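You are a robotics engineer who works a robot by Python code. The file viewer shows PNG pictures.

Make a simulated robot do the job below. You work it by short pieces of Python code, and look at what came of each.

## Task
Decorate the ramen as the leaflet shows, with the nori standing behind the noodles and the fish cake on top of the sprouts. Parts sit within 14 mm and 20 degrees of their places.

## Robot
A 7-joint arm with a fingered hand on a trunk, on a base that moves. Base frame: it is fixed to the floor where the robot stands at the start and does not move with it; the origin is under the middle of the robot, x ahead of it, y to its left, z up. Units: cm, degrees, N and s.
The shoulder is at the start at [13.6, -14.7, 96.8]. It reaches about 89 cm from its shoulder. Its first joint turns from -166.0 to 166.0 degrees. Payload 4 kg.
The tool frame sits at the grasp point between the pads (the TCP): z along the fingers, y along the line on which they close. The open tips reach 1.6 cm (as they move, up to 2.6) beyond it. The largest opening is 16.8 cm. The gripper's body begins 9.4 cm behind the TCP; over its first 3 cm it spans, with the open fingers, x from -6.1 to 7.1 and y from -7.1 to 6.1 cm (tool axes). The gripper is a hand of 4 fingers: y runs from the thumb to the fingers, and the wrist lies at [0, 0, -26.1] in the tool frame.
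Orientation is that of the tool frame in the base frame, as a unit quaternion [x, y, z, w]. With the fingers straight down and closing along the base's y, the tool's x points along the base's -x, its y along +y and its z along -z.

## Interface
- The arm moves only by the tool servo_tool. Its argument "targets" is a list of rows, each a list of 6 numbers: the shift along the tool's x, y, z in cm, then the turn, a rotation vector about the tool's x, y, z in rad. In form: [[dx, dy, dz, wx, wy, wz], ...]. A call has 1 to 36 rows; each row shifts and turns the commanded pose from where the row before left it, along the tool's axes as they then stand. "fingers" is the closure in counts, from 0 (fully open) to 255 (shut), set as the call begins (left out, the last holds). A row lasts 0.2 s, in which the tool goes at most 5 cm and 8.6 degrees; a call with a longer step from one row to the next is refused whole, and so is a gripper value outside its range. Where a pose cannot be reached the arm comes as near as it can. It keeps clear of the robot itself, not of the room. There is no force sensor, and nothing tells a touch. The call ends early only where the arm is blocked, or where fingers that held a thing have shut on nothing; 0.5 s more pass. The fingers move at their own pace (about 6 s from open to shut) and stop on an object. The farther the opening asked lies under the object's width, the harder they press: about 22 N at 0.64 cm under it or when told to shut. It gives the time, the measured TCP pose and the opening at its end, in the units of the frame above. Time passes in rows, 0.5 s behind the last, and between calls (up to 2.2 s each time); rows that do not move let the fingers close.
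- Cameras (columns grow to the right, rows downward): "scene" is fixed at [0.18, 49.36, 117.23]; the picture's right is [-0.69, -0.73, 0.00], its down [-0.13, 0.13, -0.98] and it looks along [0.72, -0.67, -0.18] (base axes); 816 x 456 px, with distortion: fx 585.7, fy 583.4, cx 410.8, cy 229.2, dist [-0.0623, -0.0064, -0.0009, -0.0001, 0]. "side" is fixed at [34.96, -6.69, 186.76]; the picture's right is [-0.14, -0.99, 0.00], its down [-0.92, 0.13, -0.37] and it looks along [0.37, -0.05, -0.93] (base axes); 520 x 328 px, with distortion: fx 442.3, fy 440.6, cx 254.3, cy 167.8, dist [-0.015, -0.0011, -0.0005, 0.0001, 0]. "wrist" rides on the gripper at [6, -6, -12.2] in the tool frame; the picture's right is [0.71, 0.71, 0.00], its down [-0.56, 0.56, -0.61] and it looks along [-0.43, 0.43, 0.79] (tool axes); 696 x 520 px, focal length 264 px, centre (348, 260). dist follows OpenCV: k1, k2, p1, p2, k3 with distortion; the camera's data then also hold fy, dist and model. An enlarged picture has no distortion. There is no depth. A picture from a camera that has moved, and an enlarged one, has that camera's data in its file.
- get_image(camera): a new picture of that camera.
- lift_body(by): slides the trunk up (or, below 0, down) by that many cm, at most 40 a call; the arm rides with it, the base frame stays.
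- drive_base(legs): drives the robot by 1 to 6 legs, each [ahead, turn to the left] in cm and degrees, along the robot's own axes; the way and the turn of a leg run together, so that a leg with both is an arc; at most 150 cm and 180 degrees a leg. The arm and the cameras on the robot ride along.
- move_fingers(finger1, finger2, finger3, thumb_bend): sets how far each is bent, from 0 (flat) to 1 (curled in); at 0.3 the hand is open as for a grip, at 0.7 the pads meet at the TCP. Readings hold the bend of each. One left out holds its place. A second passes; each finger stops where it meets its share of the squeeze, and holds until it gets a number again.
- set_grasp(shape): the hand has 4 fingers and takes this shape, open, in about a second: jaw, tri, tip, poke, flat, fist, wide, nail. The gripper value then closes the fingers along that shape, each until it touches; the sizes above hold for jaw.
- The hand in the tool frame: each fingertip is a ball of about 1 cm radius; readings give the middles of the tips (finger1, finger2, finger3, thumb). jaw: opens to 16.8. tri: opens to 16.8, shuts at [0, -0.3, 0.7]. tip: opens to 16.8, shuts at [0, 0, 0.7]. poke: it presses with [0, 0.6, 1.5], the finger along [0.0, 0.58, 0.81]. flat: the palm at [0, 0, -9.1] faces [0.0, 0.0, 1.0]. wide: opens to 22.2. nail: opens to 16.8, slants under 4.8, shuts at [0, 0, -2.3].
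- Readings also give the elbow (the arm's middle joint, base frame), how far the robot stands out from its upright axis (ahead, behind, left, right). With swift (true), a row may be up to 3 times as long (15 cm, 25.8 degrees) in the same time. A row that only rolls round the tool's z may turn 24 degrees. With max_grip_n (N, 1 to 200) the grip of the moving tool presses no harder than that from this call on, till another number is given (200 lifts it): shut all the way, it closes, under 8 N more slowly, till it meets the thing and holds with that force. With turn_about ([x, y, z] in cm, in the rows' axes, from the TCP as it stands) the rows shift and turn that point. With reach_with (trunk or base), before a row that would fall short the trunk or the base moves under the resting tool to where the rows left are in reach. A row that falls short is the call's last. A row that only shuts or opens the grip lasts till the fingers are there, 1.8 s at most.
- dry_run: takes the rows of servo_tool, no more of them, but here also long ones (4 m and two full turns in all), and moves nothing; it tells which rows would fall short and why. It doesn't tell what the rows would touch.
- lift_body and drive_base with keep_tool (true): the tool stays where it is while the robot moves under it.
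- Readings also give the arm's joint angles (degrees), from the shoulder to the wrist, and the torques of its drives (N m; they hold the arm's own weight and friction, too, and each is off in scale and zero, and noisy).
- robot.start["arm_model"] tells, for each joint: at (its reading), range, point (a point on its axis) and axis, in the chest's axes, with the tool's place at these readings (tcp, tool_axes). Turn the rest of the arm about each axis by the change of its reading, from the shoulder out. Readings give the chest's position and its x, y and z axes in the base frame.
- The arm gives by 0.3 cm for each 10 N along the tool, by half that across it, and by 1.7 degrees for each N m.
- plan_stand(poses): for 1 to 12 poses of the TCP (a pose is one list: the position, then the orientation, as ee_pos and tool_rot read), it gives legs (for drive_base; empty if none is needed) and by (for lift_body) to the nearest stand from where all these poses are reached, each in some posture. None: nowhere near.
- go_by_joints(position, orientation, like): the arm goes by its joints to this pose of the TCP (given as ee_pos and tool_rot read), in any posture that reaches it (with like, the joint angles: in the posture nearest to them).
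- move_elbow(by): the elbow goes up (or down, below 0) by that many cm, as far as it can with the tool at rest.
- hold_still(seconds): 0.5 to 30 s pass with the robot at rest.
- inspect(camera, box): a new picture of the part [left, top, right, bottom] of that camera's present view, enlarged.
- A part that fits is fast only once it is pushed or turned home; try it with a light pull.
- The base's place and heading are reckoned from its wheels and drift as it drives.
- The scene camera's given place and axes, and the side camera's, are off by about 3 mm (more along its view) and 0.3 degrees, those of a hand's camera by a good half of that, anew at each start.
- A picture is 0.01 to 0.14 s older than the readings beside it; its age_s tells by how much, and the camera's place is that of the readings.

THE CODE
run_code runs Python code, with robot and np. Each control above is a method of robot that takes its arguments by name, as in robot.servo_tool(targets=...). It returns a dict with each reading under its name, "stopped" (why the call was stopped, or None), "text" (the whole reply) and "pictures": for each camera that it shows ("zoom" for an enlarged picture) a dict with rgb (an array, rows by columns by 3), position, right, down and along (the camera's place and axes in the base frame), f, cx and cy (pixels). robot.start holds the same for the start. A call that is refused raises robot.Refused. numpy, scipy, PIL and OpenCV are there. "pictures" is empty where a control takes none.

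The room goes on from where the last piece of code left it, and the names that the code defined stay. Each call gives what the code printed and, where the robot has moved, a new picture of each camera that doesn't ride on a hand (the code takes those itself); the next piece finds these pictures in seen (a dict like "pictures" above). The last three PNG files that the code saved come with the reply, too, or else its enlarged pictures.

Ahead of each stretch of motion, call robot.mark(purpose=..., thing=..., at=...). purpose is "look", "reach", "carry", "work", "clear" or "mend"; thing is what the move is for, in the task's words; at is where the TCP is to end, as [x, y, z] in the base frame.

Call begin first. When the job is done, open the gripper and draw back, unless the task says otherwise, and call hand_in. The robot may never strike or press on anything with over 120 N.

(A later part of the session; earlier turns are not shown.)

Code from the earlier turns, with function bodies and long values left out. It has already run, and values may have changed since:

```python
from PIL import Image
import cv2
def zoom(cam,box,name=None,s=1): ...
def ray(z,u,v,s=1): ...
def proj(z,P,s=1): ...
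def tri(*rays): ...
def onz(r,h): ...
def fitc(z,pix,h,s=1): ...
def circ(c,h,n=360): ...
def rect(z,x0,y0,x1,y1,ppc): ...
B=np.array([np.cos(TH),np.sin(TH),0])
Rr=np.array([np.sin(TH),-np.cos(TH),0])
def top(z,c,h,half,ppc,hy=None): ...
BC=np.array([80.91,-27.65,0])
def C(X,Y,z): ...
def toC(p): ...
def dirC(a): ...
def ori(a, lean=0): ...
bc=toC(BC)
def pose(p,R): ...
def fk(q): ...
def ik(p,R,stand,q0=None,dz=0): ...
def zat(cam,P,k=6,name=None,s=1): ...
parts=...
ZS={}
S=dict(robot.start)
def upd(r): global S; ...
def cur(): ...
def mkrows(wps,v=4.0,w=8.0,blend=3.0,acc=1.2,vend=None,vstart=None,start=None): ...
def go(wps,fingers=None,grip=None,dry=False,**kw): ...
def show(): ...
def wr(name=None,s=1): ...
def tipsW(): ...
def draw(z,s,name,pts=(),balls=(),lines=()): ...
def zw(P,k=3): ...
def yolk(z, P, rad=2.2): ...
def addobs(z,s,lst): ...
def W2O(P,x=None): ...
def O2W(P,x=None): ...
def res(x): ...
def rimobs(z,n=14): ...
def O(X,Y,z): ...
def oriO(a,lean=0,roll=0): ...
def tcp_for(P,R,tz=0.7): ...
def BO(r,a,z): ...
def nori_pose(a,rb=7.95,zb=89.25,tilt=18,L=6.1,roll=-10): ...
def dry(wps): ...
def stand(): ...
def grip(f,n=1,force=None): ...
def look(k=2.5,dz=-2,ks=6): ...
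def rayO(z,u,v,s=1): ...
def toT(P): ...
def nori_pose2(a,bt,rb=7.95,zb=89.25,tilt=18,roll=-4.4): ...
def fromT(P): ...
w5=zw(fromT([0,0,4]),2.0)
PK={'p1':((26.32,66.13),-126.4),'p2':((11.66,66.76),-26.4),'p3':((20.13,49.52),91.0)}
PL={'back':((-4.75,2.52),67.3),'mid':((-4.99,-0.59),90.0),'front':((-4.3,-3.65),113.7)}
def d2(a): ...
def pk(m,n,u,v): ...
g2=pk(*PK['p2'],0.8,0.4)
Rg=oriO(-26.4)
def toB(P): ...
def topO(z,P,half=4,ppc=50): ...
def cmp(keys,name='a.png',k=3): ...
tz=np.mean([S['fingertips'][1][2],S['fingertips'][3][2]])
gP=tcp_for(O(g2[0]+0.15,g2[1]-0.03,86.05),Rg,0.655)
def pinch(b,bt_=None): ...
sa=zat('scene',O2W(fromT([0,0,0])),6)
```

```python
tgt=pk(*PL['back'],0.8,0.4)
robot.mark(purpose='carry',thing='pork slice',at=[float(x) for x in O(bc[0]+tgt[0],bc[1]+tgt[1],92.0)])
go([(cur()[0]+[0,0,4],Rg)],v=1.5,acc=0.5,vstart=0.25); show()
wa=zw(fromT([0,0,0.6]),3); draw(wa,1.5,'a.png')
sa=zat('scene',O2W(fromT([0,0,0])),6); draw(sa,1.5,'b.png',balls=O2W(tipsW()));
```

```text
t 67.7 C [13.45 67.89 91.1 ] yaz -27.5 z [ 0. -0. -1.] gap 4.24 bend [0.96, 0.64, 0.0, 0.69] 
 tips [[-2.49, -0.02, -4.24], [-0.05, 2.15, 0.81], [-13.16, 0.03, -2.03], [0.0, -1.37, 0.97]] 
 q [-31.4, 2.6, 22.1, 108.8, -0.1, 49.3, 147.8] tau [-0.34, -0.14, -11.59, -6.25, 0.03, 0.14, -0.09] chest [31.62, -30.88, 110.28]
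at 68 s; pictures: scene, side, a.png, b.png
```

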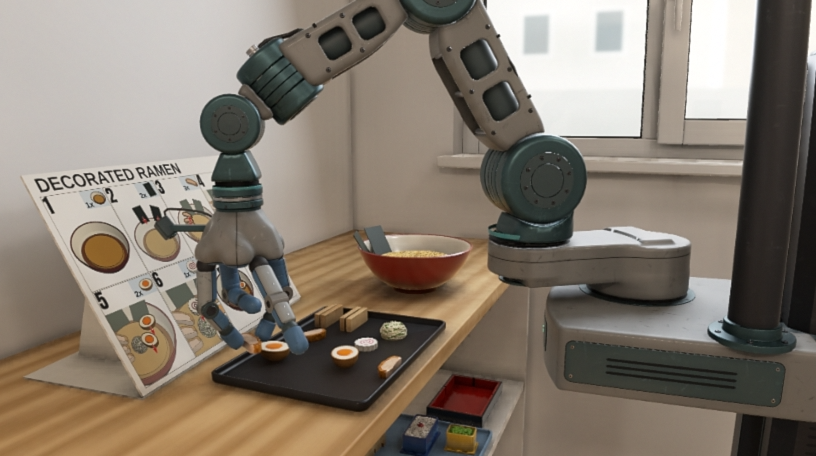

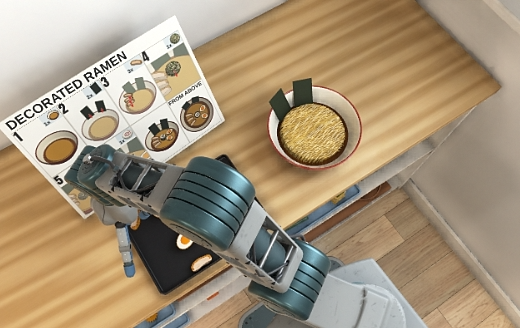

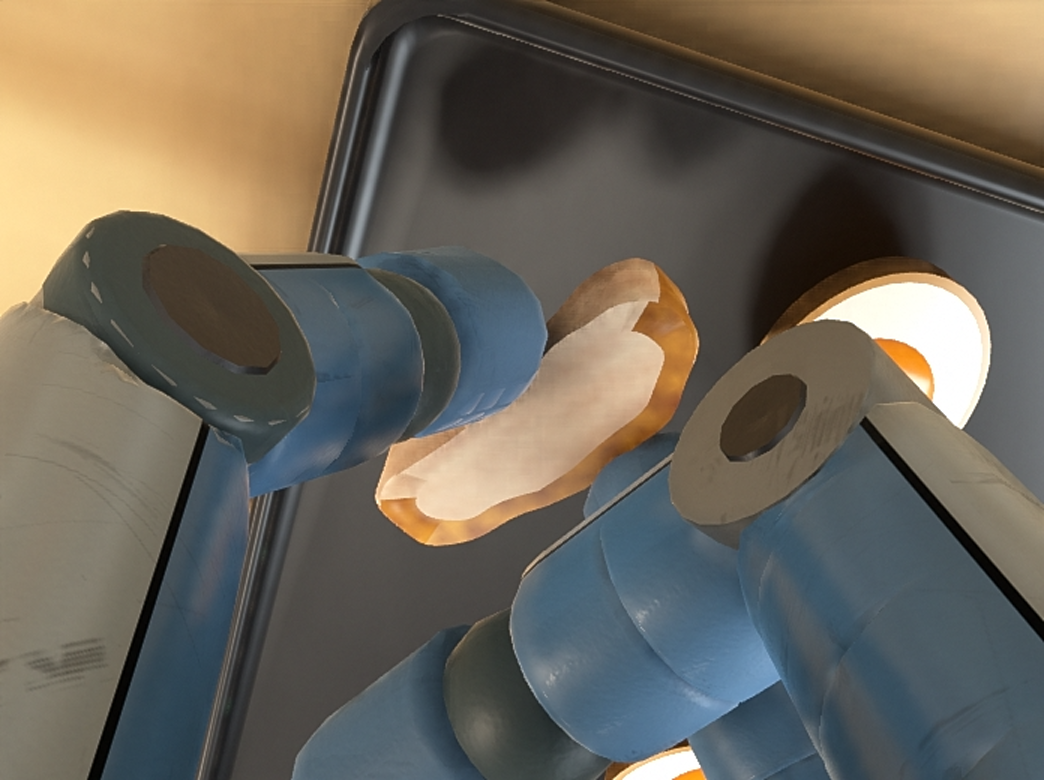

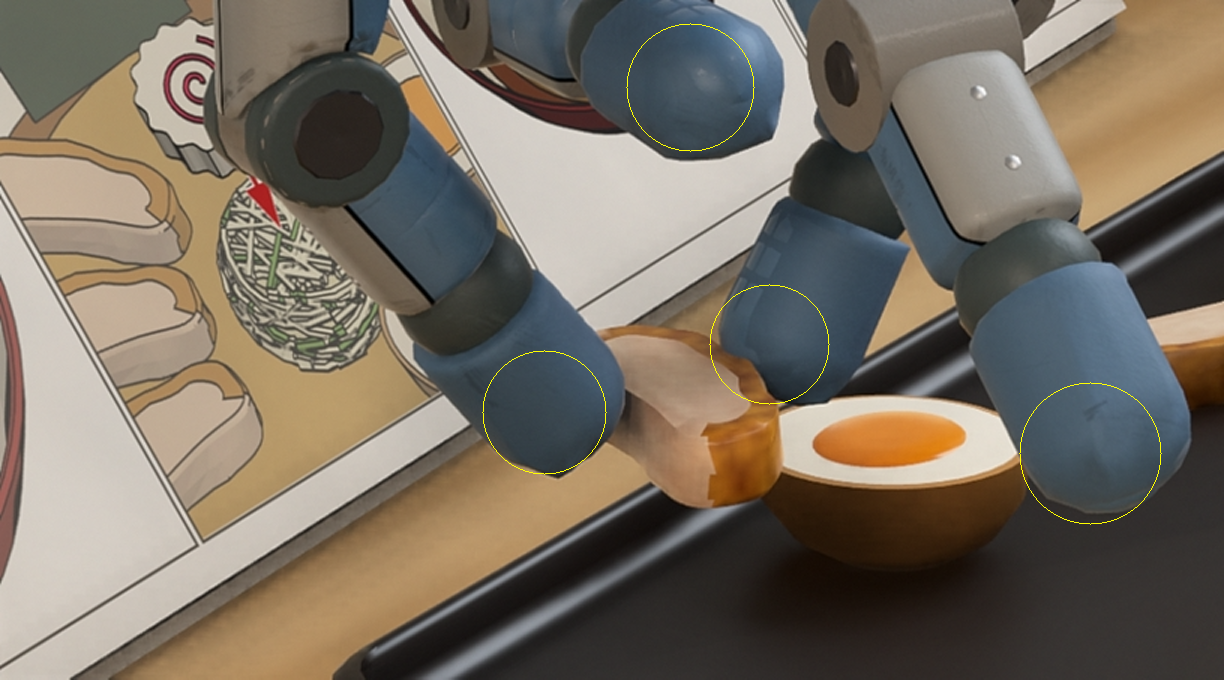

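```python
pf,e=tri(ray(wa,381,499,1.5),rayO(sa,706,436,1.5)); print(toT(pf),e)
def onT(z,u,v,s,h):
    o,d=ray(z,u,v,s); a=toT(o); return onz((a,toT(o+d)-a),h)
m1=onT(wa,647,302,1.5,0.72); m2=onT(wa,381,499,1.5,0.72); print(m1,m2,np.linalg.norm(m1-m2))
def place_pose(m1,m2,key,shift=(0,0),ztop=91.6,dyaw=0):
    # m1: marker at the rind normal +90 deg side
    mid=(m1+m2)/2; ax=m1-m2
    a_rel=np.degrees(np.arctan2(ax[0],ax[1]))   # azimuth of the axis from tool y, seen from above
    m,n=PL[key]; yaz=n+90-a_rel+dyaw; R=oriO(yaz)
    return O(bc[0]+m[0]+shift[0],bc[1]+m[1]+shift[1],ztop)-R.apply(mid),R,yaz
pp,Rp,yaz=place_pose(m1,m2,'back',(0.05,0.1)); print(toC(pp),yaz)
p0=cur()[0]
wp=[(np.r_[(p0+10*Rr-1*B)[:2],98.5],oriO(-10)),(np.r_[pp[:2],98.5],Rp),(pp+[0,0,0.9],Rp)]
go(wp,dry=True)
```

```text
[-2.74 -0.14  0.8 ] [0.06, 0.06]
[1.92 0.22 0.72] [-2.71 -0.12  0.72] 4.645054814850682
[54.83 65.14 92.79] 71.4384449191233
18 every row is in reach
fingertips at the last pose, as now bent (base frame): [[82.3, -25.1, 98.0], [84.2, -22.4, 93.0], [83.3, -35.7, 95.8], [80.7, -22.8, 92.9]]
at 68 s; pictures: scene, side
```

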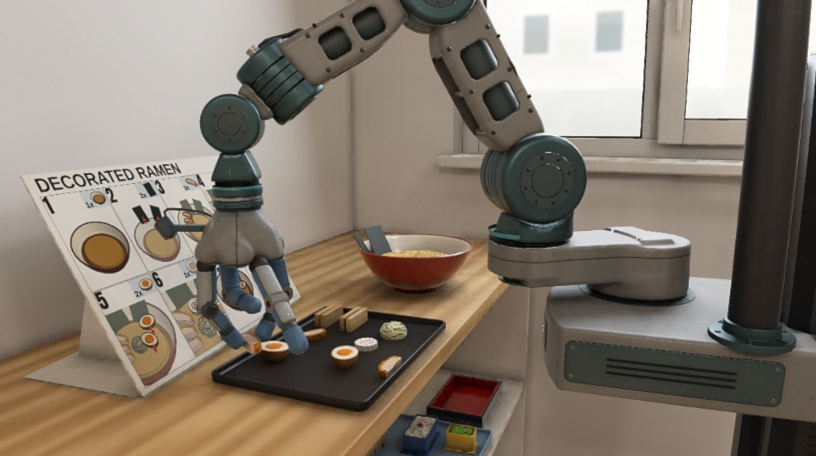

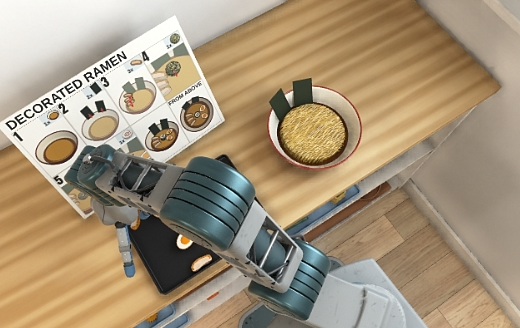

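```python
go(wp,v=3.5,acc=0.8,vend=0.3); show()
def topB(z,h,name=None,wrist=True,half=9,ppc=55):
    P=BC+[0,0,h]; im=(topO(z,P,half,ppc) if wrist else top(z,P,h,half,ppc)).copy()
    f=lambda p:(int(round((half+p[0])*ppc)),int(round((half-p[1])*ppc)))
    out=np.array([(0,2.4),(0.5,2.6),(1.1,2.3),(1.55,1.6),(1.72,0),(1.5,-1.9),(0.9,-2.55),(0.2,-2.55),(-0.25,-2),(-0.1,0),(-0.25,1.9),(0,2.4)])
    for m,n in PL.values():
        cv2.polylines(im,[np.array([f(pk(m,n,u,v)) for u,v in out])],True,(0,255,0),1)
    for c,a in EG.values(): cv2.ellipse(im,f(c),(int(2.35*ppc),int(1.8*ppc)),-a,0,360,(0,255,0),1)
    cv2.circle(im,f((0.18,0)),int(2.05*ppc),(0,255,0),1)
    if name: Image.fromarray(im).save(name)
    return im
EG={'A':((4.86,1.6),22),'B':((3.9,-3.57),-43)}
wa=zw(fromT([0,0,1]),2); draw(wa,1.5,'a.png')
topB(wa,O2W(fromT([0,0,0.72]))[2],'c.png')
sa=zat('scene',O2W(fromT([0,0,0])),6); draw(sa,1.5,'b.png',balls=O2W(tipsW()));
```

```text
t 72.6 C [55.   64.88 93.83] yaz 70.6 z [ 0.  0. -1.] gap 4.24 bend [0.96, 0.64, 0.0, 0.69] 
 tips [[-2.49, -0.02, -4.24], [-0.05, 2.15, 0.81], [-13.16, 0.03, -2.03], [0.0, -1.37, 0.97]] 
 q [26.3, -11.4, 3.5, 128.2, 0.0, 48.1, 5.9] tau [-1.1, -0.37, -8.18, -5.73, 0.06, 0.07, -0.04] chest [31.62, -30.9, 110.26]
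at 73 s; pictures: scene, side, a.png, c.png, b.png
```

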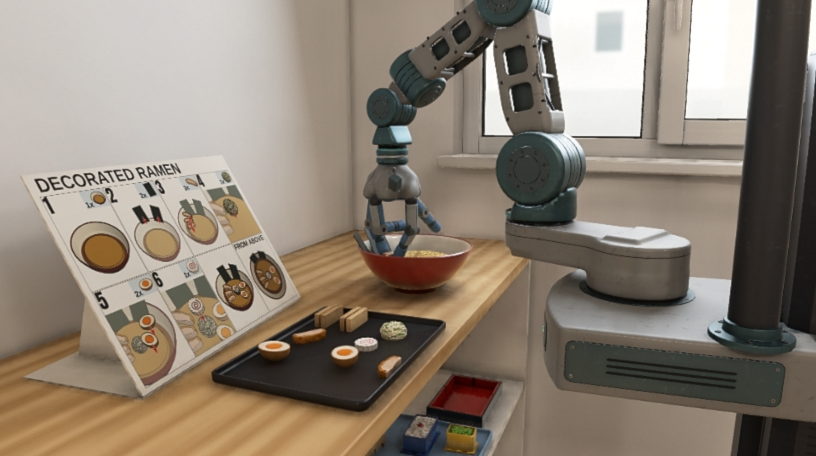

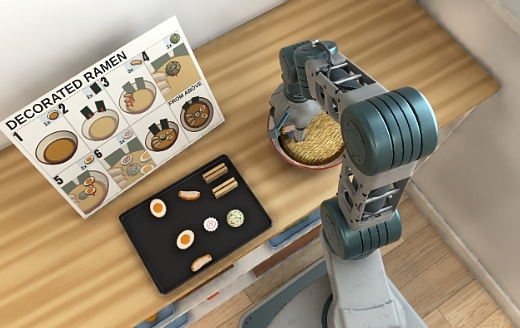

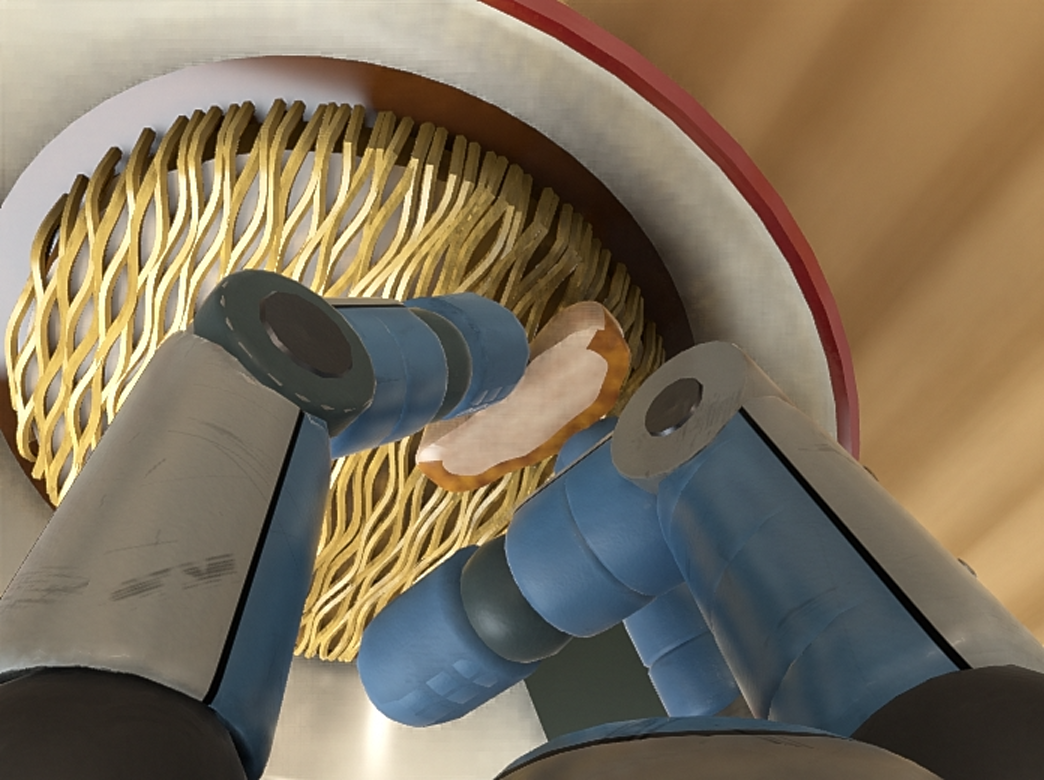

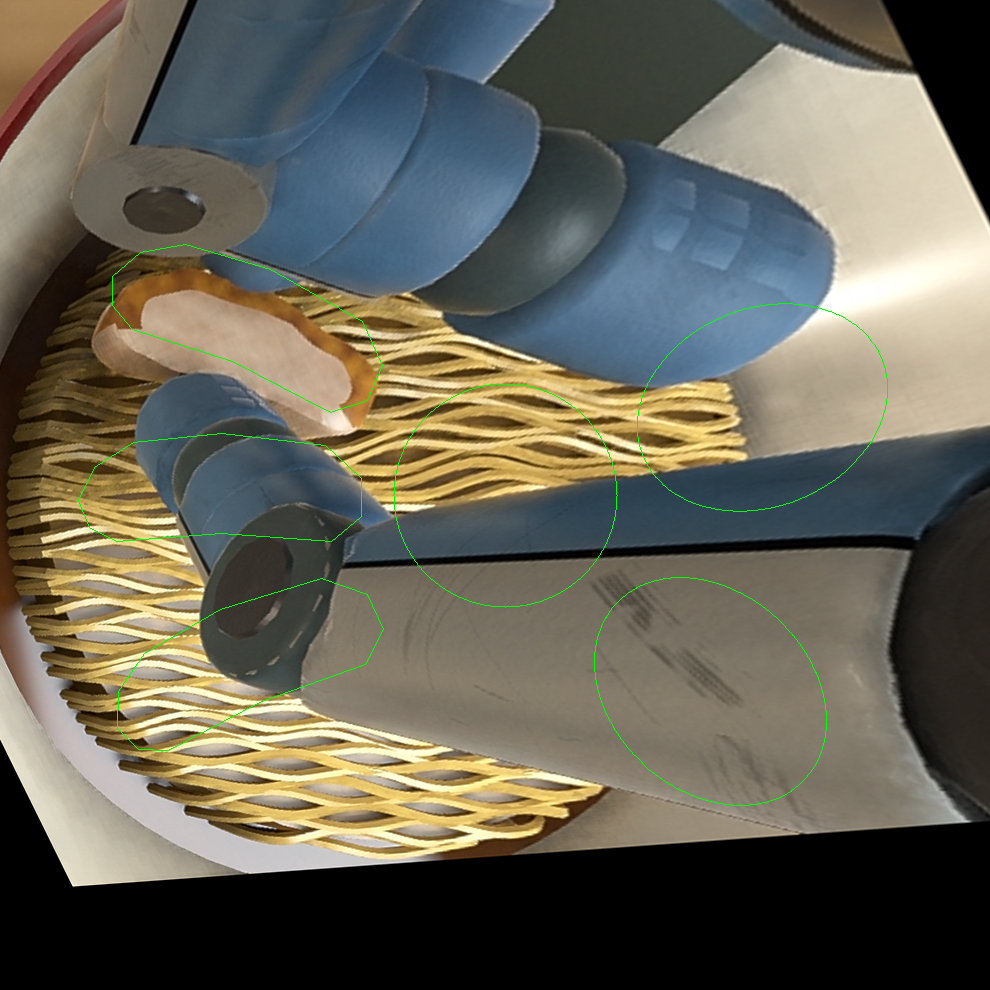

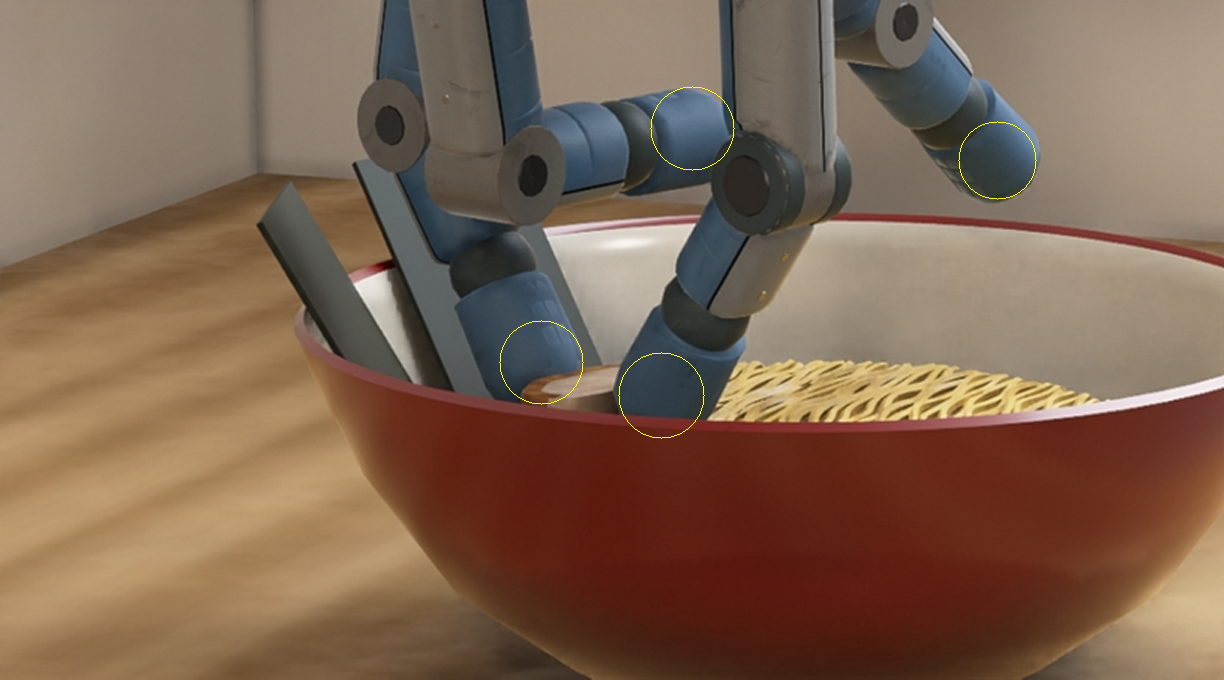

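```python
pf,e=tri(ray(wa,604,329,1.5),rayO(sa,548,403,1.5)); print(toT(pf),e)
for h in (0.72,0.9,1.1):
    m1=onT(wa,604,329,1.5,h); m2=onT(wa,419,462,1.5,h); print(m1,m2,np.linalg.norm(m1-m2))
def onW(z,u,v,s,h):
    o,d=ray(z,u,v,s); a=O2W(o); return toB(onz((a,O2W(o+d)-a),h))
print('rim',[round(np.linalg.norm(onW(wa,*p,1.5,93.2)[:2]),2) for p in [(520,3),(700,122),(820,285),(850,420)]])
print('broth',[round(np.linalg.norm(onW(wa,*p,1.5,89.55)[:2]),2) for p in [(3,202),(290,56),(550,140),(690,325),(50,508)]])
for h in (90.1,90.4): print('bed',h,[round(np.linalg.norm(onW(wa,*p,1.5,h)[:2]),2) for p in [(298,151),(415,165),(172,169)]],[round(np.linalg.norm(onW(w5,*p,1.8,h)[:2]),2) for p in [(445,423),(520,416),(645,325),(665,300)]])
```

```text
[2.   0.11 1.02] [0.05, 0.05]
[2.12 0.01 0.72] [-2.6  -0.39  0.72] 4.734547359031883
[2.07 0.09 0.9 ] [-2.72 -0.31  0.9 ] 4.800572554832668
[2.01 0.18 1.1 ] [-2.85 -0.23  1.1 ] 4.873933883500201
rim [np.float64(10.98), np.float64(11.05), np.float64(11.11), np.float64(11.06)]
broth [np.float64(8.61), np.float64(8.73), np.float64(8.78), np.float64(8.78), np.float64(8.48)]
bed 90.1 [np.float64(7.22), np.float64(7.34), np.float64(7.26)] [np.float64(7.15), np.float64(7.31), np.float64(7.25), np.float64(7.27)]
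bed 90.4 [np.float64(7.31), np.float64(7.45), np.float64(7.31)] [np.float64(7.07), np.float64(7.26), np.float64(7.26), np.float64(7.29)]
at 73 s; pictures: none, as the robot has not moved
```

```python
m1=onT(wa,604,329,1.5,1.0); m2=onT(wa,419,462,1.5,1.0)
pp,Rp,yaz=place_pose(m1,m2,'back',(0.05,0.1),ztop=91.4); print(toC(pp),yaz)
go([(pp,Rp)],v=0.6,acc=0.25); show()
wb=zw(fromT([0,0,1]),2); draw(wb,1.5,'a.png')
robot.mark(purpose='clear',thing='pork slice',at=[float(x) for x in pp+[0,0,6]])
pinch(0.615,0.64); show()
wc=zw(fromT([0,0,1]),2); draw(wc,1.5,'b.png'); topB(wc,91.4,'c.png');
```

```text
[54.89 65.24 92.87] 72.1776168800226
t 73.8 C [54.82 65.38 93.03] yaz 71.5 z [ 0.  0. -1.] gap 4.26 bend [0.96, 0.64, 0.0, 0.69] 
 tips [[-2.49, -0.02, -4.24], [-0.05, 2.15, 0.81], [-13.16, 0.03, -2.03], [-0.04, -1.45, 0.89]] 
 q [26.2, -11.6, 5.3, 128.1, 0.0, 46.5, 5.1] tau [-0.85, 0.04, -7.54, -5.79, -0.06, -0.04, -0.02] chest [31.6, -30.91, 110.27]
75.0 [0.97, 0.62, 0.0, 0.66] [[-2.55, 0.04, -4.41], [-0.04, 2.58, 0.83], [-13.16, 0.03, -2.03], [0.07, -1.89, 0.7]]
t 75.0 C [54.94 65.36 92.89] yaz 71.5 z [ 0.  0. -1.] gap 4.49 bend [0.97, 0.62, 0.0, 0.66] 
 tips [[-2.55, 0.04, -4.41], [-0.04, 2.58, 0.83], [-13.16, 0.03, -2.03], [0.07, -1.89, 0.7]] 
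 q [26.2, -11.6, 5.3, 128.2, 0.0, 46.3, 5.2] tau [-0.71, -0.27, -8.32, -5.42, 0.04, 0.08, -0.02] chest [31.61, -30.9, 110.26]
at 75 s; pictures: scene, side, a.png, b.png, c.png
```

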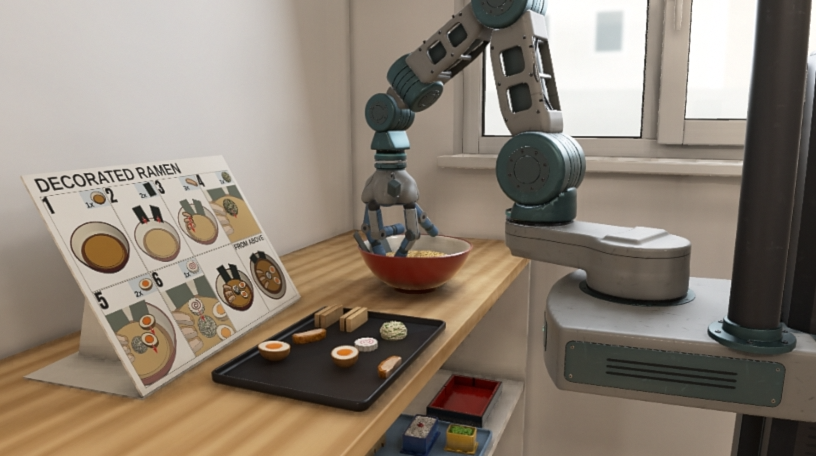

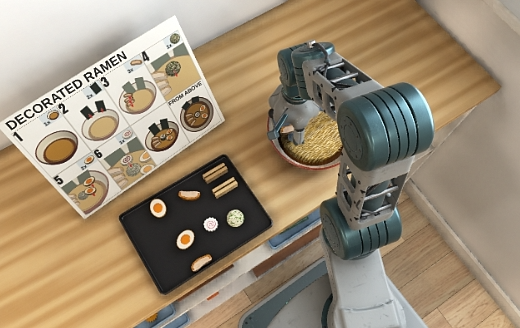

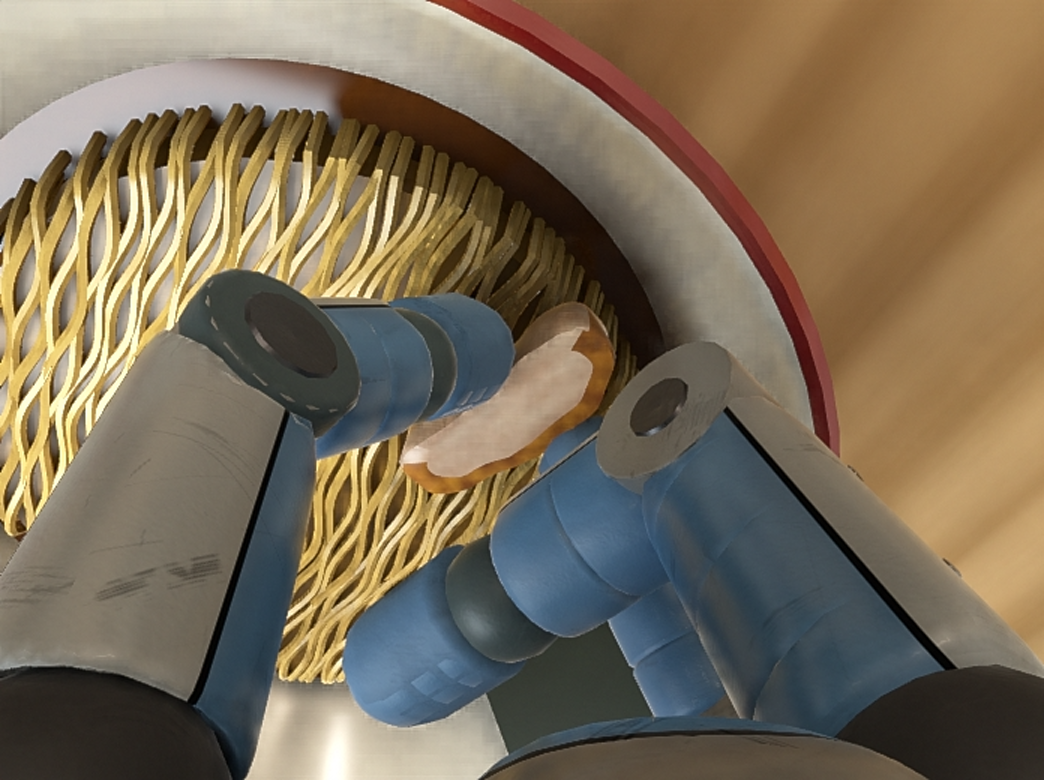

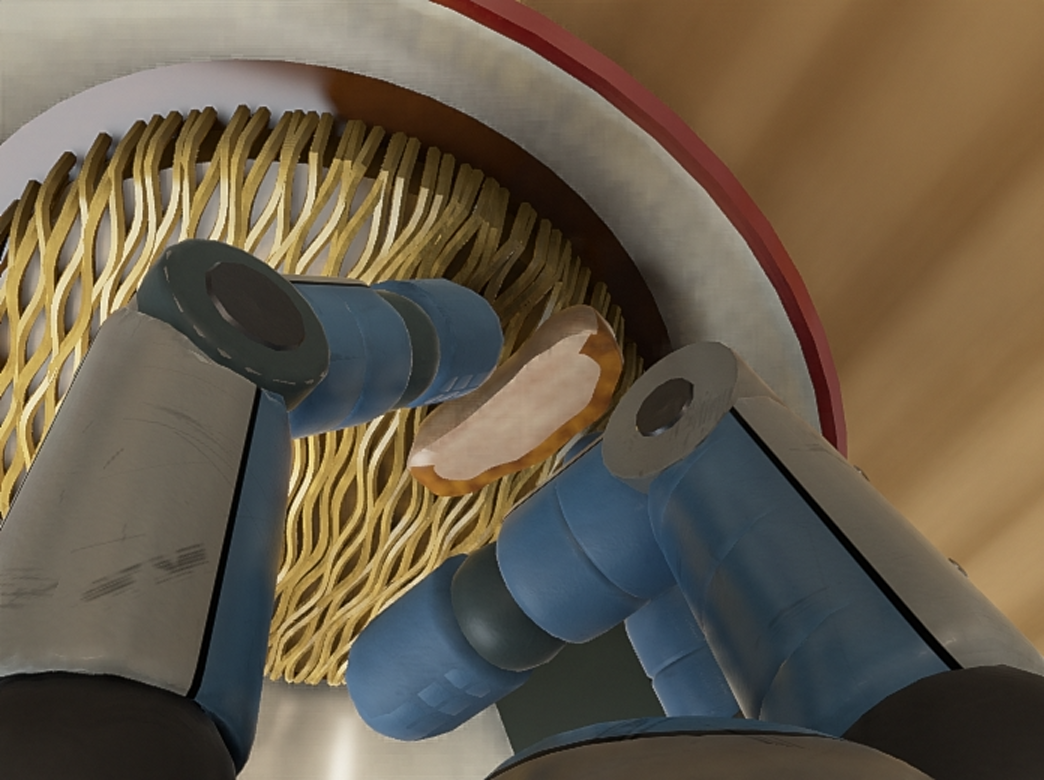

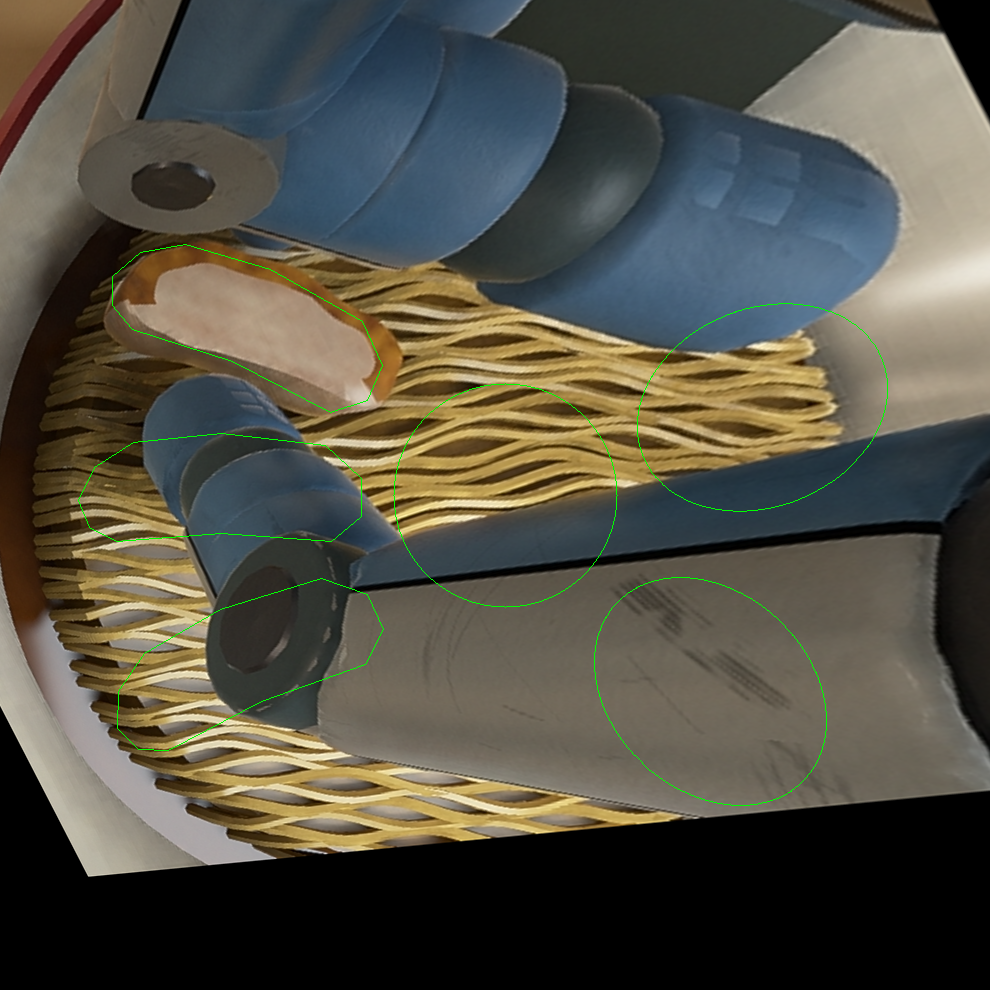

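```python
def tmid(): return (np.array(S['fingertips'][1])+np.array(S['fingertips'][3]))/2
def over(P,z): return np.r_[np.array(P)[:2],z]
g1=pk(*PK['p1'],0.8,0.0); Rg=oriO(53.6); gP=O(g1[0],g1[1],86.1)-Rg.apply([0,0.2,0.75])
robot.mark(purpose='reach',thing='pork slice',at=[float(x) for x in gP])
p0,R0=cur()
go([(over(p0,98.3),R0),(over(gP+3*Rr,97),Rg),(gP+[0,0,1.8],Rg)],v=4,acc=1.0,vstart=0.4,vend=0.5); show()
cmp(['p1'])
sa=zat('scene',O2W(fromT([0,0,0])),6); draw(sa,1.5,'b.png',balls=O2W(tipsW()))
ta=zat('side',BC+[0,0,91.5],4); topB(ta,91.55,'c.png',False);
```

```text
t 79.2 C [26.72 66.11 89.15] yaz 53.0 z [ 0.   -0.01 -1.  ] gap 5.19 bend [1.0, 0.6, 0.0, 0.64] 
 tips [[-2.44, 0.07, -5.16], [0.04, 3.01, 0.94], [-13.16, 0.03, -2.03], [0.07, -2.16, 0.71]] 
 q [-7.9, -13.6, 13.4, 127.1, -0.2, 39.9, 60.0] tau [-0.25, -0.08, -9.63, -5.43, -0.13, 0.06, -0.07] chest [31.62, -30.89, 110.24]
at 79 s; pictures: scene, side, a.png, b.png, c.png
```

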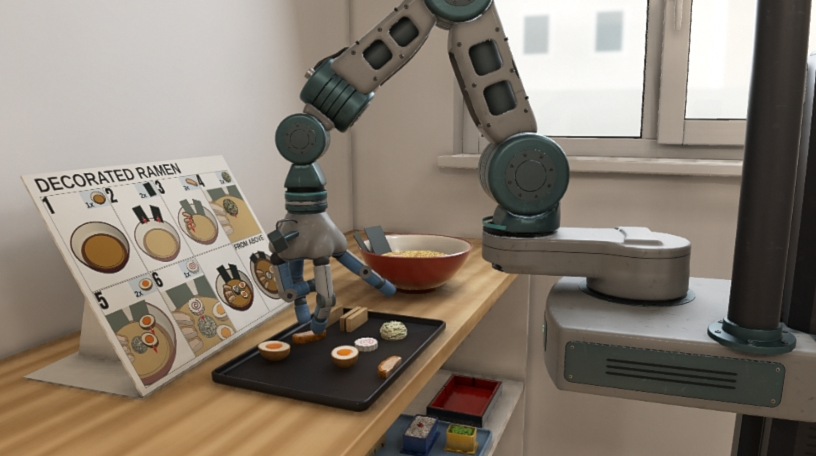

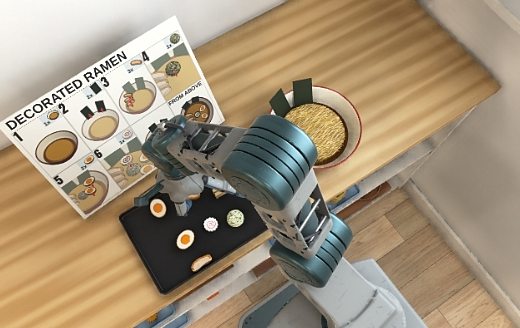

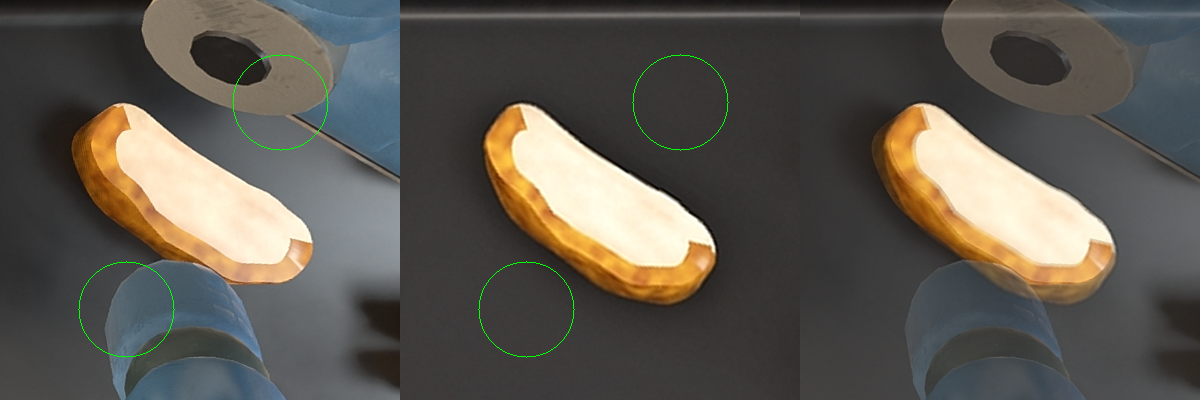

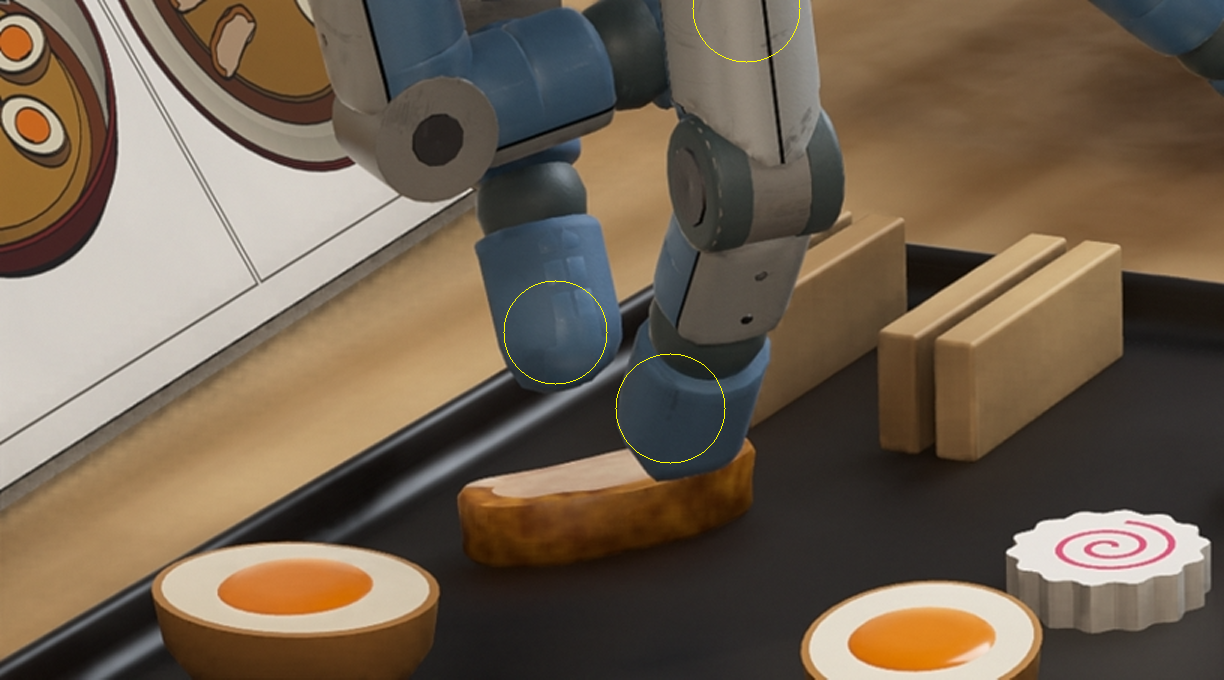

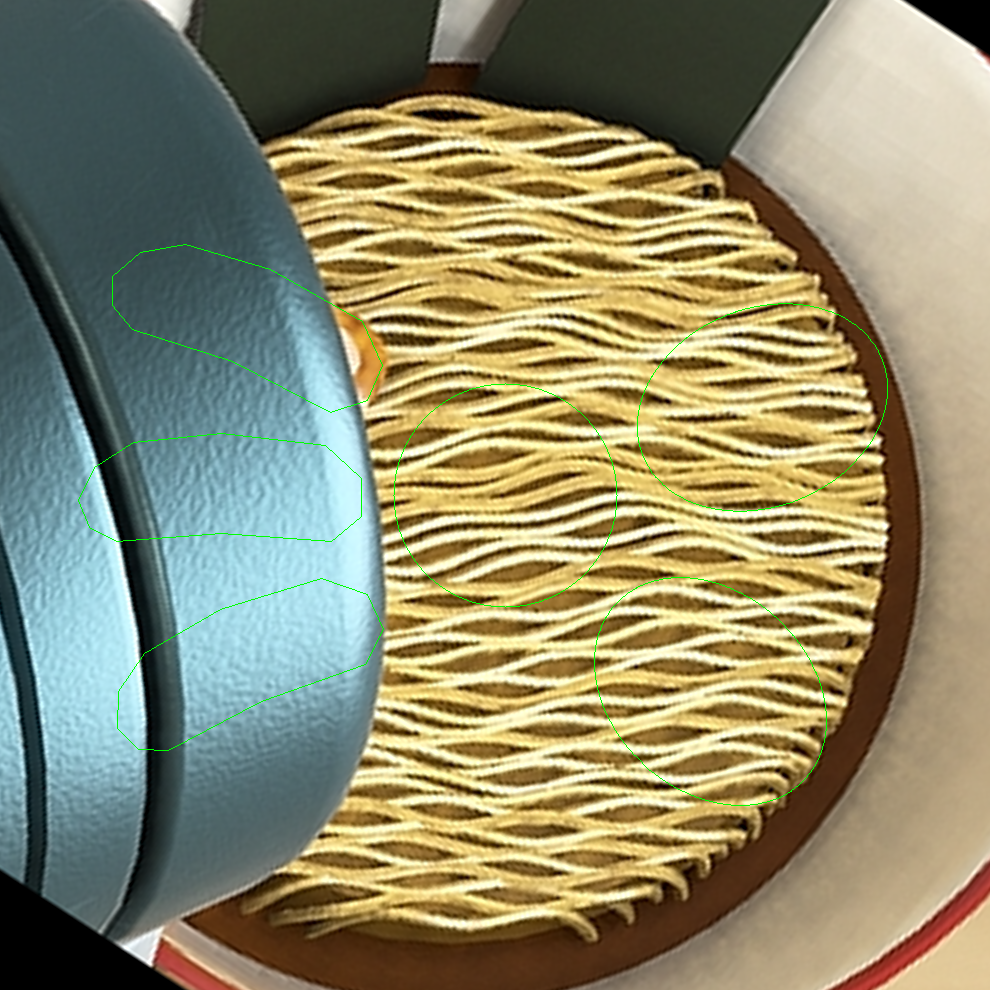

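```python
pinch(0.64,0.64)
print(tmid())
gP=O(g1[0]+0.03,g1[1]+0.02,86.02)-Rg.apply(tmid()); print(toC(gP))
go([(gP,Rg)],v=0.8,acc=0.3); show()
pinch(0.71); show()
cmp(['p1'])
sa=zat('scene',O2W(fromT([0,0,0])),6); draw(sa,1.5,'b.png',balls=O2W(tipsW()));
```

```text
80.1 [1.0, 0.63, 0.0, 0.64] [[-2.44, 0.07, -5.16], [-0.02, 2.3, 0.7], [-13.16, 0.03, -2.03], [0.07, -2.16, 0.71]]
[0.03 0.07 0.7 ]
[26.75 66.37 87.22]
t 81.4 C [26.52 66.38 87.18] yaz 52.9 z [ 0.01  0.   -1.  ] gap 5.18 bend [1.0, 0.64, 0.0, 0.64] 
 tips [[-2.44, 0.07, -5.16], [0.01, 2.26, 0.69], [-13.16, 0.03, -2.03], [0.07, -2.16, 0.71]] 
 q [-8.3, -13.6, 16.7, 127.3, 0.4, 35.8, 60.0] tau [-0.02, 0.13, -9.51, -4.4, 0.16, 0.11, -0.07] chest [31.62, -30.89, 110.24]
82.6 [1.0, 0.66, 0.0, 0.65] [[-2.44, 0.07, -5.16], [-0.03, 1.81, 0.7], [-13.16, 0.03, -2.03], [0.0, -1.93, 0.72]]
t 82.6 C [26.56 66.35 87.18] yaz 52.9 z [ 0.01  0.   -1.  ] gap 5.13 bend [1.0, 0.66, 0.0, 0.65] 
 tips [[-2.44, 0.07, -5.16], [-0.03, 1.81, 0.7], [-13.16, 0.03, -2.03], [0.0, -1.93, 0.72]] 
 q [-8.2, -13.6, 16.7, 127.4, 0.4, 35.9, 60.0] tau [-0.39, -0.08, -10.02, -5.21, 0.1, 0.1, -0.02] chest [31.61, -30.9, 110.24]
at 83 s; pictures: scene, side, a.png, b.png
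```

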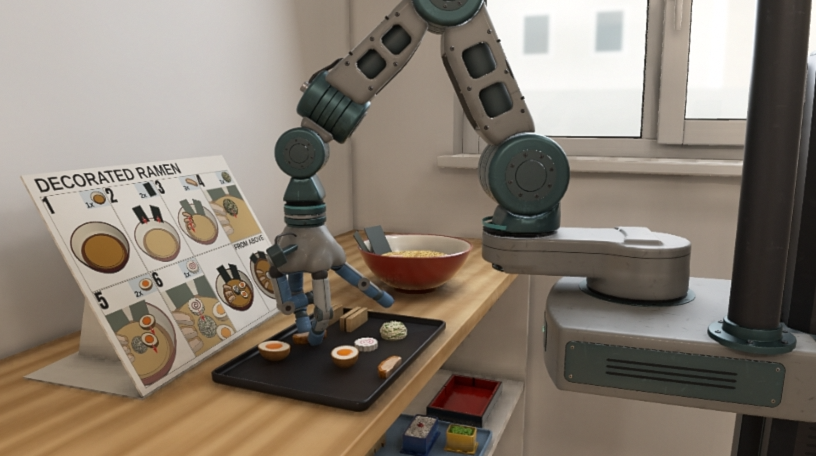

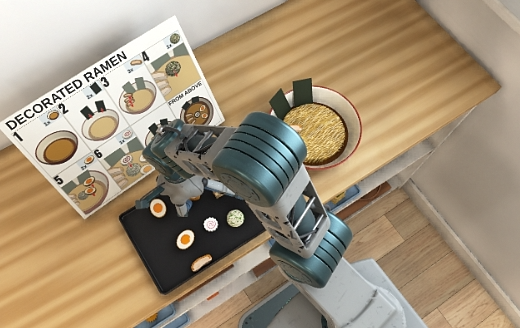

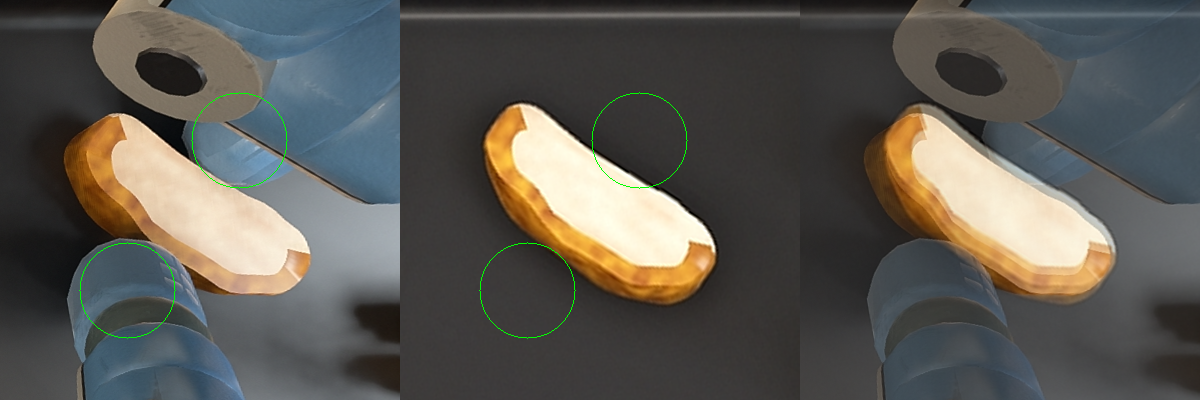

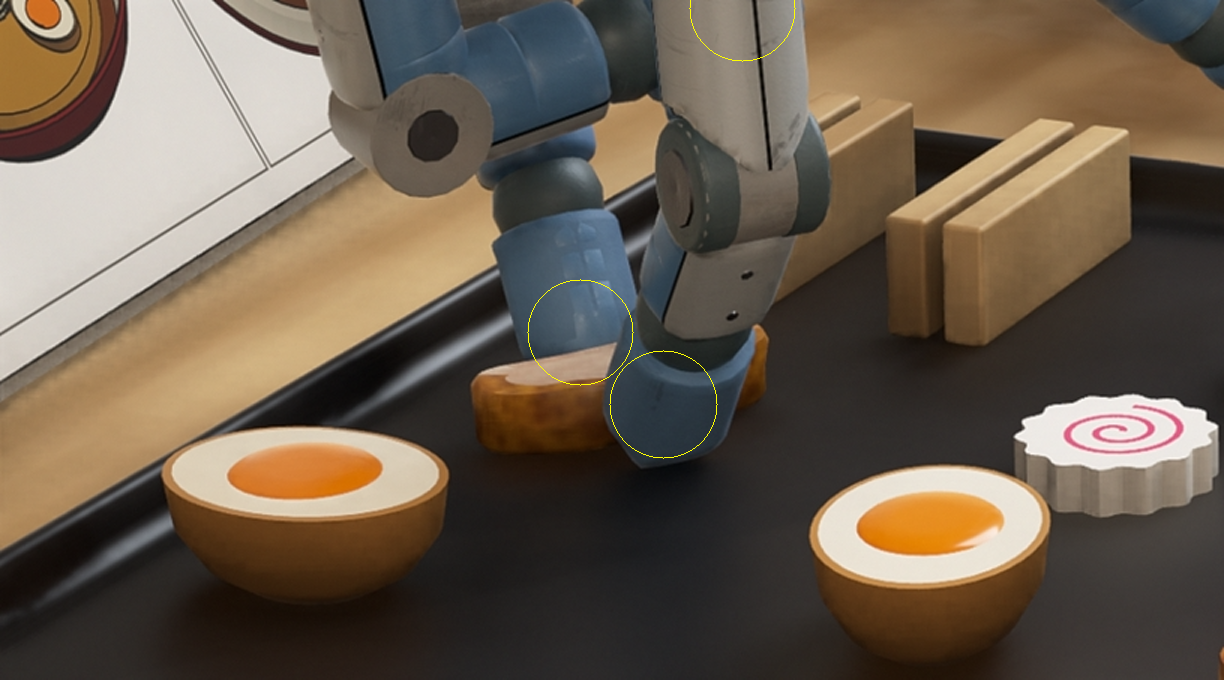

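```python
m1=toT(O(25.98+2.16,65.66-1.06,86.15)); m2=toT(O(25.98-1.62,65.66+1.68,86.15)); print(m1,m2)
m1[2]=m2[2]=0.9
pp,Rp,yaz=place_pose(m1,m2,'front',(0.05,-0.1),ztop=91.55); print(toC(pp),yaz)
p0,R0=cur()
wp=[(over(p0,93),R0),(over(p0+10*Rr-1*B,98.3),oriO(10)),(over(pp,98.3),Rp),(pp+[0,0,0.9],Rp)]
rows=mkrows(wp,v=4,acc=0.8,vstart=0.3,vend=0.4); t=robot.dry_run(targets=rows)['text']; print(len(rows),t)
if t.startswith('every row'):
    robot.mark(purpose='carry',thing='pork slice',at=[float(x) for x in pp])
    go(wp,v=4,acc=0.8,vstart=0.3,vend=0.4); show()
    wa=zw(fromT([0,0,1]),2); draw(wa,1.5,'a.png')
    topB(wa,O2W(fromT([0,0,0.9]))[2],'c.png')
    sa=zat('scene',O2W(fromT([0,0,0])),6); draw(sa,1.5,'b.png',balls=O2W(tipsW()));
```

```text
[-2.47  0.81  0.55] [2.2  0.77 0.54]
[55.41 59.47 92.93] 293.2163736099509
29 every row is in reach
fingertips at the last pose, as now bent (base frame): [[75.6, -23.6, 98.9], [76.1, -26.6, 93.0], [67.7, -16.4, 95.8], [78.6, -23.9, 93.0]]
t 88.8 C [55.39 59.65 93.69] yaz -67.5 z [ 0. -0. -1.] gap 5.16 bend [1.0, 0.66, 0.0, 0.66] 
 tips [[-2.44, 0.07, -5.16], [0.07, 1.86, 0.8], [-13.16, 0.03, -2.03], [0.0, -1.93, 0.72]] 
 q [8.6, 22.2, -5.2, 138.3, 0.0, 46.9, 127.7] tau [-0.94, -0.21, -6.04, -6.01, -0.04, 0.04, -0.03] chest [31.6, -30.83, 110.34]
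at 89 s; pictures: scene, side, a.png, c.png, b.png
```

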